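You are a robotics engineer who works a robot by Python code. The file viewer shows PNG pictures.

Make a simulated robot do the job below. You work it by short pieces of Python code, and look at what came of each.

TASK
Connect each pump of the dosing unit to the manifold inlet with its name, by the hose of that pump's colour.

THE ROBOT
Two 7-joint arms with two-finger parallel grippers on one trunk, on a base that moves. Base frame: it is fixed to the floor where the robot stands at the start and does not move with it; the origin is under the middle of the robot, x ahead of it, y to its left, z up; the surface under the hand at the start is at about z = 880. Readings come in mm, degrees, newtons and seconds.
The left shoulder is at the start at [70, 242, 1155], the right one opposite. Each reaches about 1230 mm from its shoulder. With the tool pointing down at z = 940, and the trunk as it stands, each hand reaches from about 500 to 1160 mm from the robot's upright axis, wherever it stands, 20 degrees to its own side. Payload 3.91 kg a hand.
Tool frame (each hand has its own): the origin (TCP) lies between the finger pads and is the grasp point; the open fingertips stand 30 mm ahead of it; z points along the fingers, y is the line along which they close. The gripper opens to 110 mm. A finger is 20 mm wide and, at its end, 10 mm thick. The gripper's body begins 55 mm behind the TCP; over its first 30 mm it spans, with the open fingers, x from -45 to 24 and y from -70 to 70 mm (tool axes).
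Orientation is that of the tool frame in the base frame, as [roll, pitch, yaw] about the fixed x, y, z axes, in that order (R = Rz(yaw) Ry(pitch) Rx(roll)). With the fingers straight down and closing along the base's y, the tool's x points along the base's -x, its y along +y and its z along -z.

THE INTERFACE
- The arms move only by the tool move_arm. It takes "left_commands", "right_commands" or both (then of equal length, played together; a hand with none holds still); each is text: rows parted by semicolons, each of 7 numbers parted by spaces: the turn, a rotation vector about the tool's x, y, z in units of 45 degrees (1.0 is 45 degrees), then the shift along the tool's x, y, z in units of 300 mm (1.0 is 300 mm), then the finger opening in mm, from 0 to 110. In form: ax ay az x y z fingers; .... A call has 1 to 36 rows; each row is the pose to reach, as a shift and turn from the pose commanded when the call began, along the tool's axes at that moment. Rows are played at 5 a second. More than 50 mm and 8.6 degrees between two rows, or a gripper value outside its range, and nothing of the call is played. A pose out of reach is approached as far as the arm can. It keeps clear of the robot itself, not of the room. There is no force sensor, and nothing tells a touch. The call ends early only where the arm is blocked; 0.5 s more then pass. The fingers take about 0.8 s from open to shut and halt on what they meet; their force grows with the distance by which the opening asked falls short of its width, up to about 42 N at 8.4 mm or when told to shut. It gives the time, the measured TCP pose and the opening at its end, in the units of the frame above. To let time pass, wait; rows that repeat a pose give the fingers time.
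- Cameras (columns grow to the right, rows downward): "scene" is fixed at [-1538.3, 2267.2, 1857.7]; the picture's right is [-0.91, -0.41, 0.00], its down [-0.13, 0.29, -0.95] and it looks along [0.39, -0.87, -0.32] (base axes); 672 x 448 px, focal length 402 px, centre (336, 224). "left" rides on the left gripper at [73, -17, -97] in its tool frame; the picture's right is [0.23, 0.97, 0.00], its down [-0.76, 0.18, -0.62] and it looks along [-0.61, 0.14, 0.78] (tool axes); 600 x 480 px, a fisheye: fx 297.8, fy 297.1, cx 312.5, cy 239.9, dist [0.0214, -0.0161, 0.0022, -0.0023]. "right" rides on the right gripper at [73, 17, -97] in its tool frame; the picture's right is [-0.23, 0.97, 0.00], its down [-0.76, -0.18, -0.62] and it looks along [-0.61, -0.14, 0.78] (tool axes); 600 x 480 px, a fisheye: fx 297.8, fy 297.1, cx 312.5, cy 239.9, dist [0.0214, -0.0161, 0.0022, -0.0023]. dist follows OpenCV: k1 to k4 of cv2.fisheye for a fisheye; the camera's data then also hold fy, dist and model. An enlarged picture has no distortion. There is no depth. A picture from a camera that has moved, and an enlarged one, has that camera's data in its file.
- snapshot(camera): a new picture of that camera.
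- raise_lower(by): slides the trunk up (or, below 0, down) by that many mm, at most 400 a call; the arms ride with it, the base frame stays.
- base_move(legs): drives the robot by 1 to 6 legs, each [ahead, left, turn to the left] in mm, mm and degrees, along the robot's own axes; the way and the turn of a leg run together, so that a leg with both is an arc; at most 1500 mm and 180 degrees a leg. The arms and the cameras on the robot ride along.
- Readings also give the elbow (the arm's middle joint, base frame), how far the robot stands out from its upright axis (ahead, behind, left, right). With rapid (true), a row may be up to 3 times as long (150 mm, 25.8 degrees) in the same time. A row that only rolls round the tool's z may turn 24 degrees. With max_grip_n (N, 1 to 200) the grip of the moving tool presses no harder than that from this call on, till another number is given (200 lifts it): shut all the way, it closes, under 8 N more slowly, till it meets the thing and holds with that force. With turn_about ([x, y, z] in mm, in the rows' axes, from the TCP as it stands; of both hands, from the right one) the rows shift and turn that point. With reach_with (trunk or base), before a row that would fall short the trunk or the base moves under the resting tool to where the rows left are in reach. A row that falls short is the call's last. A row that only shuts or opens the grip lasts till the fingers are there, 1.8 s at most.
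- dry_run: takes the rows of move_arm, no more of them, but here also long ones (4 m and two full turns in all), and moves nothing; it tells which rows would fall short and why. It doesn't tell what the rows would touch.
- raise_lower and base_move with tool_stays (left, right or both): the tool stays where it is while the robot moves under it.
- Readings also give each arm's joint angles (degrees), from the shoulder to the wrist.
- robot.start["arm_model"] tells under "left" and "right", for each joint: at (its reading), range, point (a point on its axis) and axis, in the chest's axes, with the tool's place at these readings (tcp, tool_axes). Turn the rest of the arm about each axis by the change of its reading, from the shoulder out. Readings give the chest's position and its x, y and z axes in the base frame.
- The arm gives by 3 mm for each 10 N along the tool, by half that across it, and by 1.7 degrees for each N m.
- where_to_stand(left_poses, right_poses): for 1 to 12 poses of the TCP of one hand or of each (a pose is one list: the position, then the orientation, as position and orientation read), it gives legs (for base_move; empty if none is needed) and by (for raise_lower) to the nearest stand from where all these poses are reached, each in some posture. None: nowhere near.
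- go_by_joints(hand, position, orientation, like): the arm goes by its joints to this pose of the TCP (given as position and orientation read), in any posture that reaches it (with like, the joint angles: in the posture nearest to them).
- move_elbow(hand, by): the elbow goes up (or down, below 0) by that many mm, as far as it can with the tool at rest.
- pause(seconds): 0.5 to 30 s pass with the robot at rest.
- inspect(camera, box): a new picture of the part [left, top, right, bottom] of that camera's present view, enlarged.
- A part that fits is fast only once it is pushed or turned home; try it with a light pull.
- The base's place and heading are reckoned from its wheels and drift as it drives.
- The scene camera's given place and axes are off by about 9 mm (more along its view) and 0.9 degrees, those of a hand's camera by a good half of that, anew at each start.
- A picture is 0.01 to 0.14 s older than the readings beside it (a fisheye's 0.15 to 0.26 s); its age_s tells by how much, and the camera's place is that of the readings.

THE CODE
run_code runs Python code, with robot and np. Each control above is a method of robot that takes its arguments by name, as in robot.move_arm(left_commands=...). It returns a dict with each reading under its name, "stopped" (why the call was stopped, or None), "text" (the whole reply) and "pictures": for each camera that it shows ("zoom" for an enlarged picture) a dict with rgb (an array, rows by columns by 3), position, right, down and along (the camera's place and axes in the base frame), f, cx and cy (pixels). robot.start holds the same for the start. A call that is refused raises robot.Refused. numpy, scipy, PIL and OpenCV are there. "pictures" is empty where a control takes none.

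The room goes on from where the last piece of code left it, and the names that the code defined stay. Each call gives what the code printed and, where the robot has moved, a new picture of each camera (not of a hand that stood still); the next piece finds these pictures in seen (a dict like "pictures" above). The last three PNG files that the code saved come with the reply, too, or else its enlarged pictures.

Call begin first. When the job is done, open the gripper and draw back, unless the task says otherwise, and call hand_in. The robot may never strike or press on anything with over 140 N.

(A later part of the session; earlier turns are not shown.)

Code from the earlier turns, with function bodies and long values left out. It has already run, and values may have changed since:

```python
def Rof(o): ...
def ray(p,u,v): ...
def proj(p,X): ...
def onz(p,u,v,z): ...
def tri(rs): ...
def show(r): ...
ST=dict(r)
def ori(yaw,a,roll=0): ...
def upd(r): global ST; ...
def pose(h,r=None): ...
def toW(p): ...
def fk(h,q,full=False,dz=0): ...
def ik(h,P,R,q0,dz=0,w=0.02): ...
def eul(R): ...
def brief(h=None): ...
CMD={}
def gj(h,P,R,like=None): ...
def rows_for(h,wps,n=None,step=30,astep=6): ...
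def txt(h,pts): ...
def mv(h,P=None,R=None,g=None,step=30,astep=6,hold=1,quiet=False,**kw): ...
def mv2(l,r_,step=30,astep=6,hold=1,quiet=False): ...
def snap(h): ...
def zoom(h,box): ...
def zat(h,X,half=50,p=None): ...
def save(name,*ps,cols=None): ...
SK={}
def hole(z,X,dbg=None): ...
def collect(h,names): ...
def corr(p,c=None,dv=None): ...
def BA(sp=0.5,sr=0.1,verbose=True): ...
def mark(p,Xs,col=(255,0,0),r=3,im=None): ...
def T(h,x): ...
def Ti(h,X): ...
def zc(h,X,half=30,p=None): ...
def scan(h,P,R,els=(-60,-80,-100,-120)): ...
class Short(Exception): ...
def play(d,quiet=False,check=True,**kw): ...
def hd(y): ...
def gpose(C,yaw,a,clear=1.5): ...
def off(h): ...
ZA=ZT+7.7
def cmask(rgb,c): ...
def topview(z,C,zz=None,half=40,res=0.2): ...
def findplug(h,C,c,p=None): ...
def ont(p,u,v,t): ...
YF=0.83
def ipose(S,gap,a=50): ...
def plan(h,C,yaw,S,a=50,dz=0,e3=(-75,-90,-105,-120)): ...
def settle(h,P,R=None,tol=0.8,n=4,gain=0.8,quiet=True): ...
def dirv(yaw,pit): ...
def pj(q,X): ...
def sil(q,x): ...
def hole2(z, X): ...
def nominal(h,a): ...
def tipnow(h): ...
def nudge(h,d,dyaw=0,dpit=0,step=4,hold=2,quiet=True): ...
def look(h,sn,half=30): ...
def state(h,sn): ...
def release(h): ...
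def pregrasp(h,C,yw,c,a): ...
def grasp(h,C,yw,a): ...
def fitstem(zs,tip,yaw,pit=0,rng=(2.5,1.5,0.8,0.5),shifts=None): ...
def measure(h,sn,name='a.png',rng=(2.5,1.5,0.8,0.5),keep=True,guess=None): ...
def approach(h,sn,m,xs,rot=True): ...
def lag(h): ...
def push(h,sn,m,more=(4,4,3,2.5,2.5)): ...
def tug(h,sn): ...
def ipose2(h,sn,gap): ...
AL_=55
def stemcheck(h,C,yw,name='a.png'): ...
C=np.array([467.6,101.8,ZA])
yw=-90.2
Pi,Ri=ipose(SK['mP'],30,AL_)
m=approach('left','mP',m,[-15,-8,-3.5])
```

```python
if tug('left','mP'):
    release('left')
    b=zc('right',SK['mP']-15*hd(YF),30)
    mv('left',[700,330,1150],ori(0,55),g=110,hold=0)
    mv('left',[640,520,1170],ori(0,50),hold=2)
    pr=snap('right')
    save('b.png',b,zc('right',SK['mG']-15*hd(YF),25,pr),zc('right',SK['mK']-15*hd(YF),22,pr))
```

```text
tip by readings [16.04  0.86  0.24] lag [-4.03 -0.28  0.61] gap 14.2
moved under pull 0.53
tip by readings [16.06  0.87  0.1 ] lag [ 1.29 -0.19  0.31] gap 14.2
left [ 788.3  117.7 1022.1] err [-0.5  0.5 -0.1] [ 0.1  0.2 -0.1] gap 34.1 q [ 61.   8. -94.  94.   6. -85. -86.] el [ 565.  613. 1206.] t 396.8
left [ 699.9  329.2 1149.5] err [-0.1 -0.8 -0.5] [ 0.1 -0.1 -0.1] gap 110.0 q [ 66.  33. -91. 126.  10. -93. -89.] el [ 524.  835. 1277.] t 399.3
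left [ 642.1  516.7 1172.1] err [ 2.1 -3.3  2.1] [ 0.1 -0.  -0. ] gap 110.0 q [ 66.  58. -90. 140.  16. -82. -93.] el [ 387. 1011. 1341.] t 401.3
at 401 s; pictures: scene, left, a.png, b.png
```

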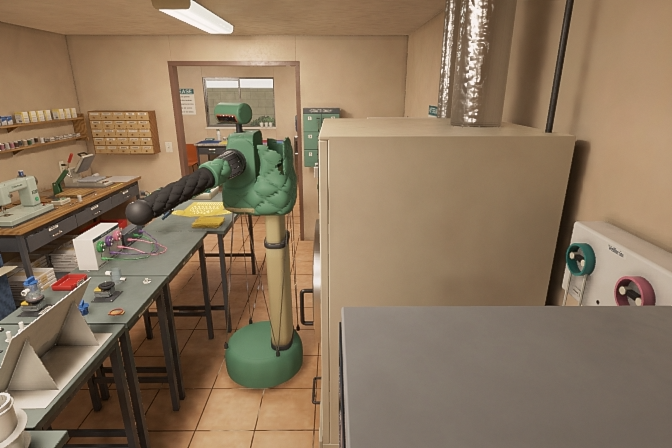

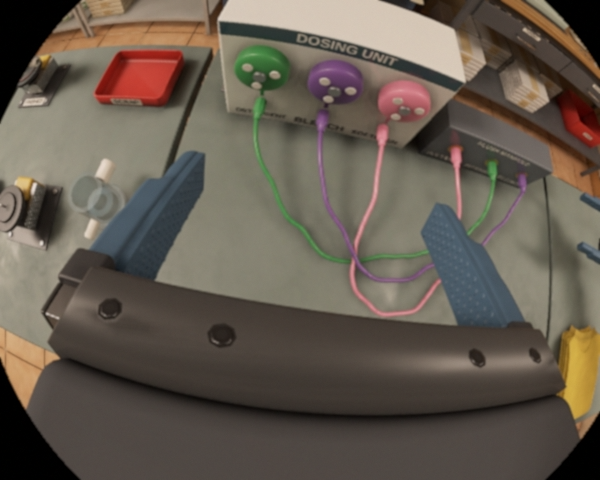

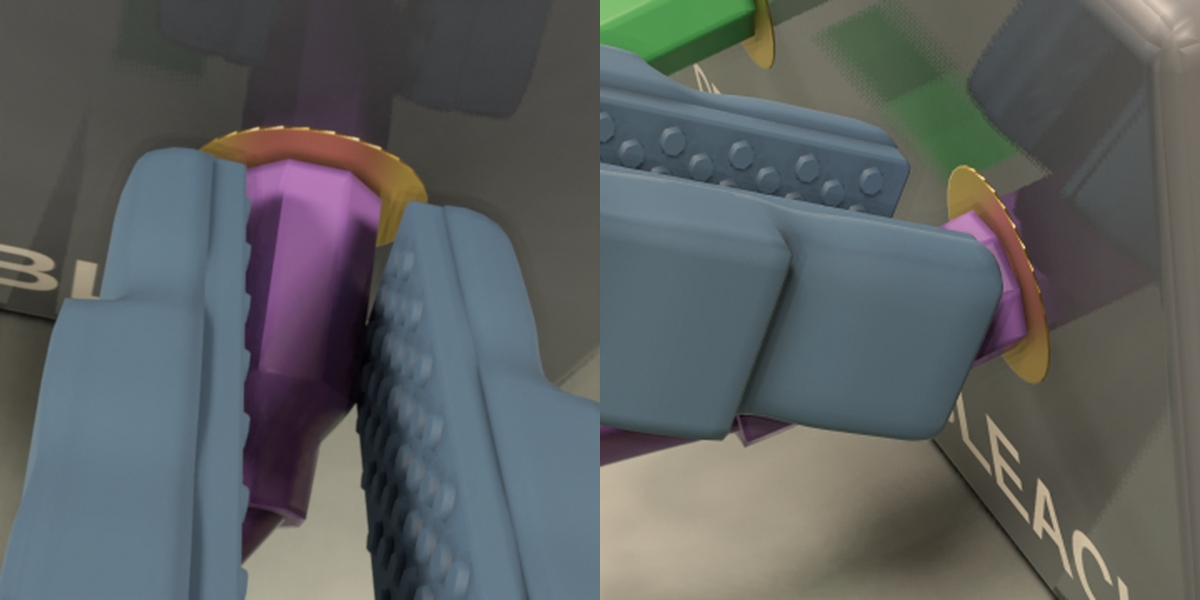

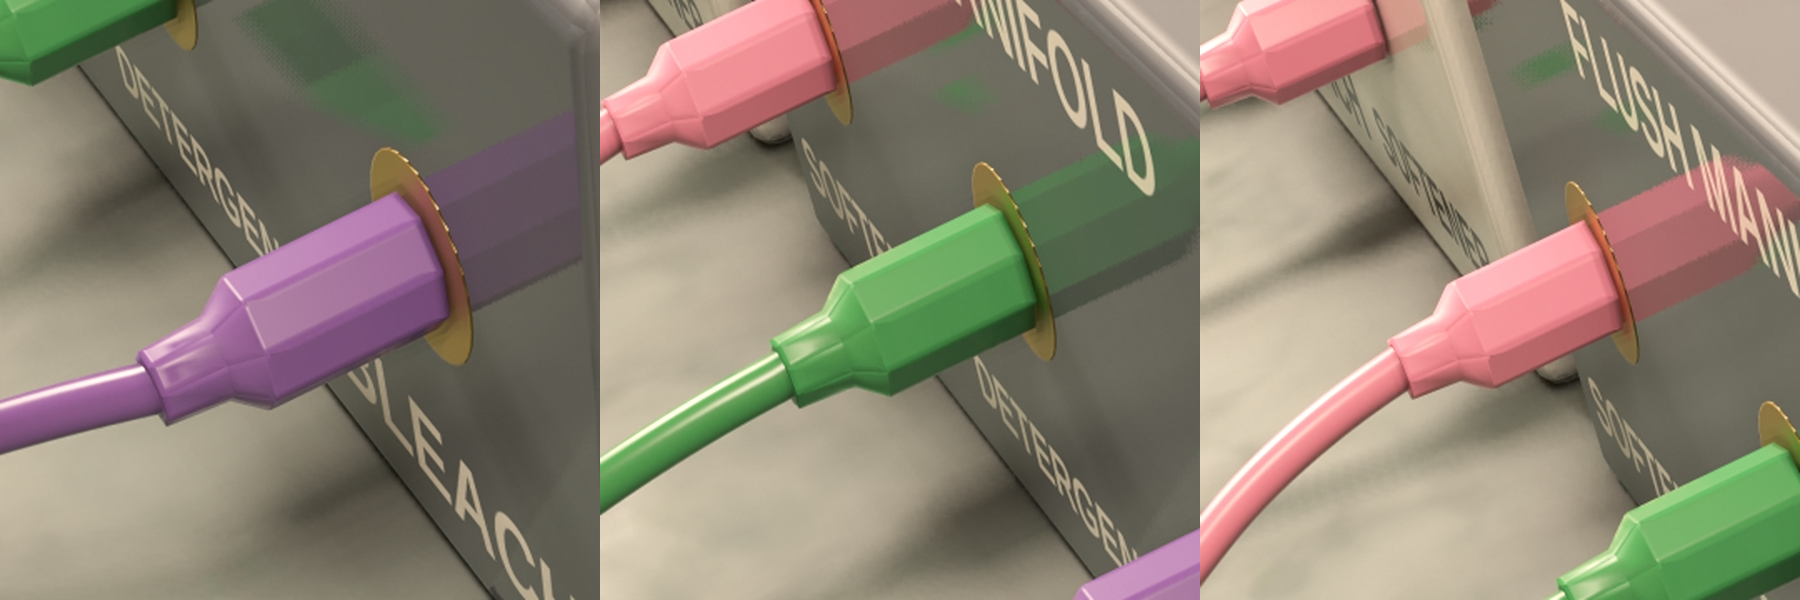

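```python
mv('right',[720,-80,1170],ori(80,55),g=110,hold=1)
mv('left',[650,520,1140],ori(-8,52),hold=1)
upd(robot.pause(seconds=4))
pl=snap('left')
save('a.png',*[zc('left',SK[n]-12*hd(YF),20,pl) for n in('dG','dP','dK')])
save('b.png',zc('left',[790,350,910],170,pl),zoom('scene',[40,190,230,320]))
brief()
```

```text
right [ 719.1  -78.6 1170.2] err [-0.9  1.4  0.2] [-0.1  0.1 -0. ] gap 109.8 q [ 57.  77. -72. 106. -47.  52. -76.] el [ 239. -436. 1392.] t 403.4
left [ 652.2  517.2 1141.7] err [ 2.2 -2.8  1.7] [ 0.2 -0.1 -0.1] gap 110.0 q [ 64.  60. -92. 137.  11. -71. -97.] el [ 369. 1015. 1333.] t 404.5
left [ 652.4  518.1 1142.7] z [ 0.78 -0.11 -0.61] y [-0.14 -0.99 -0.  ] gap 110.0 q [64.1, 59.8, -91.8, 137.3, 10.8, -71.2, -96.6] el [ 368. 1017. 1334.]
right [ 719.2  -78.6 1170.5] z [ 0.14  0.81 -0.57] y [ 0.98 -0.17  0.  ] gap 109.8 q [56.7, 76.8, -71.5, 105.6, -46.7, 51.6, -76.4] el [ 240. -437. 1397.]
t 408.5 stopped None
at 408 s; pictures: scene, right, left, a.png, b.png
```

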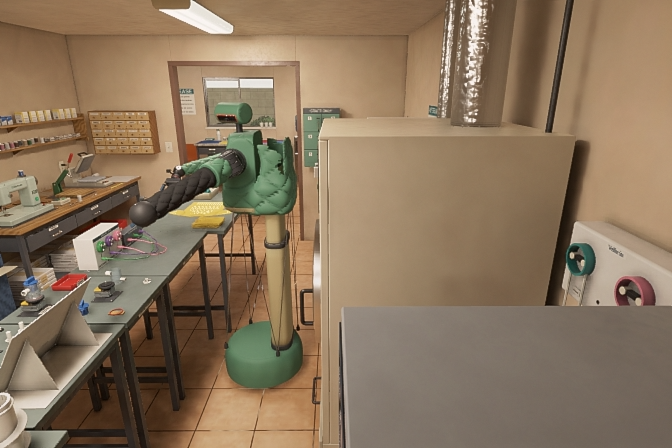

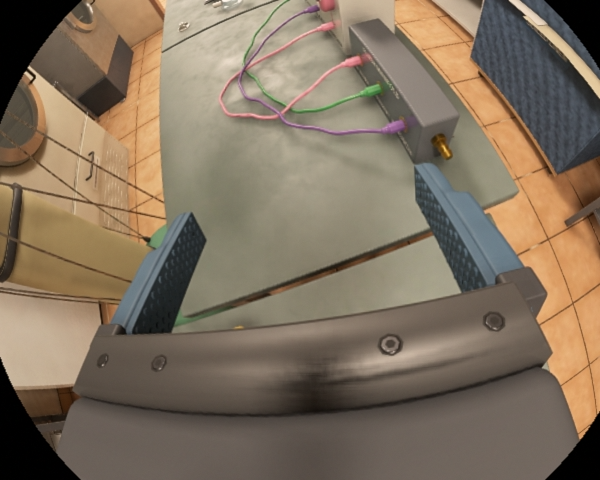

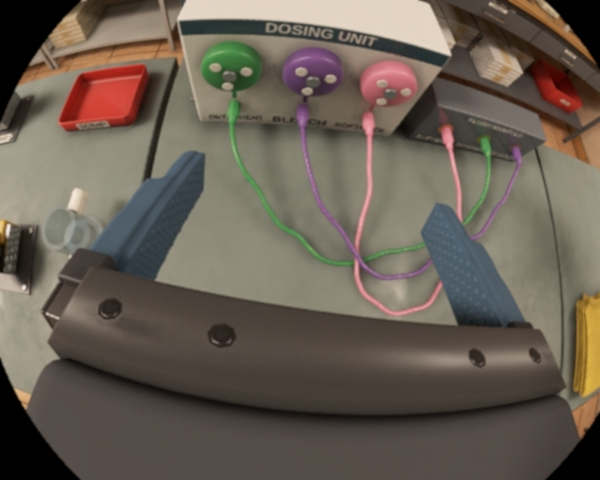

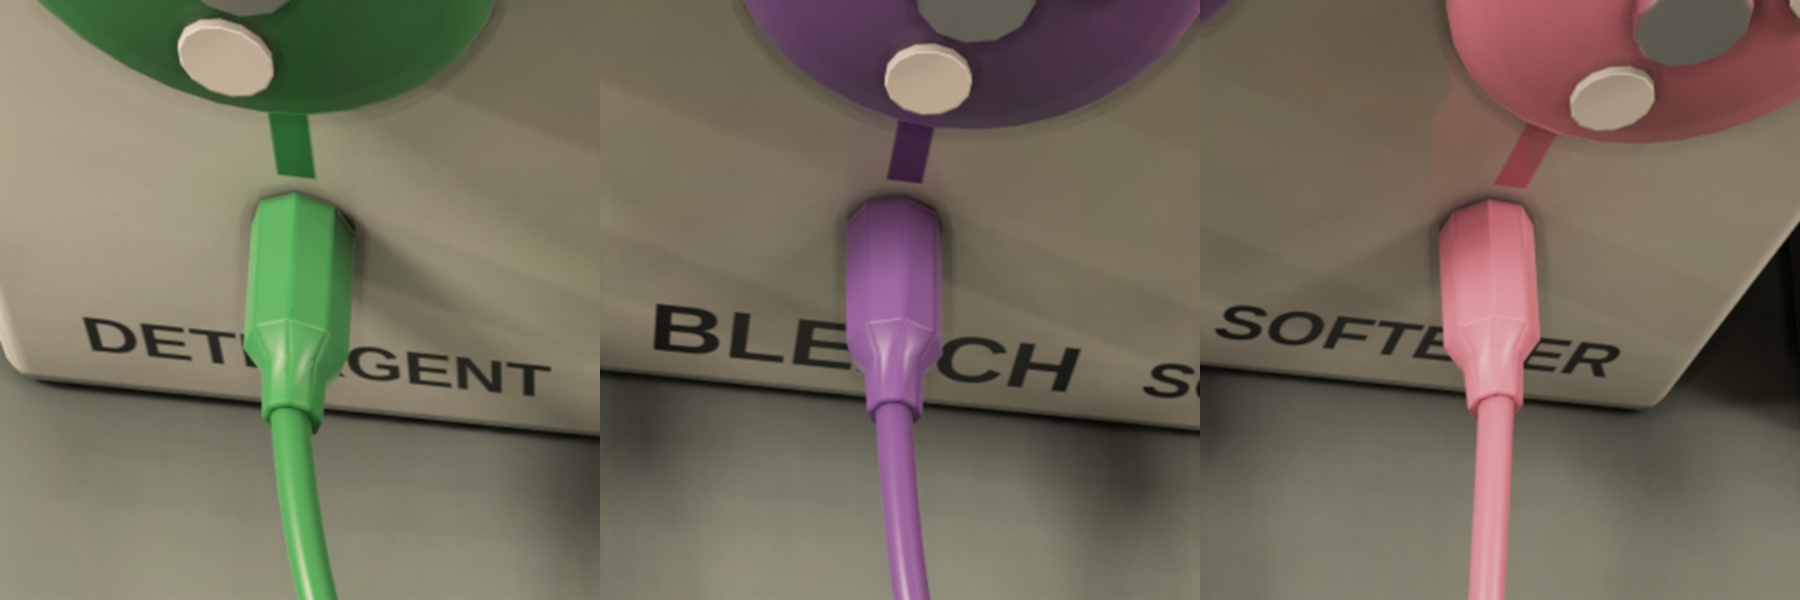

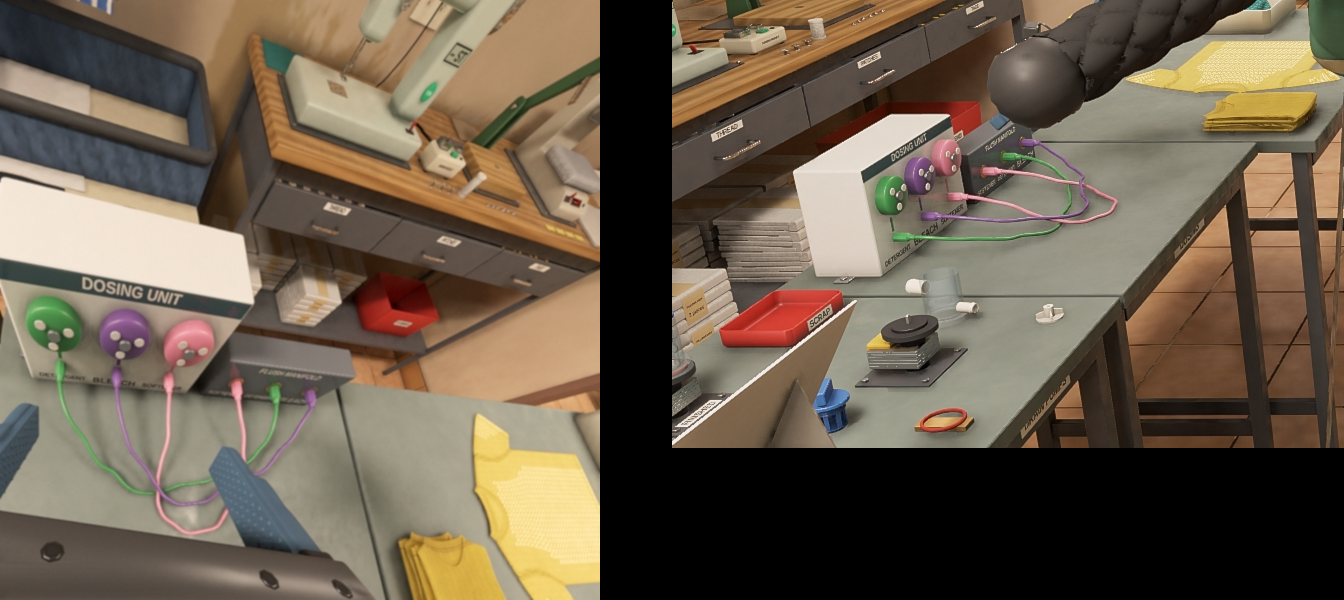

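Request:
hand_in()

```text
Handed in.
```

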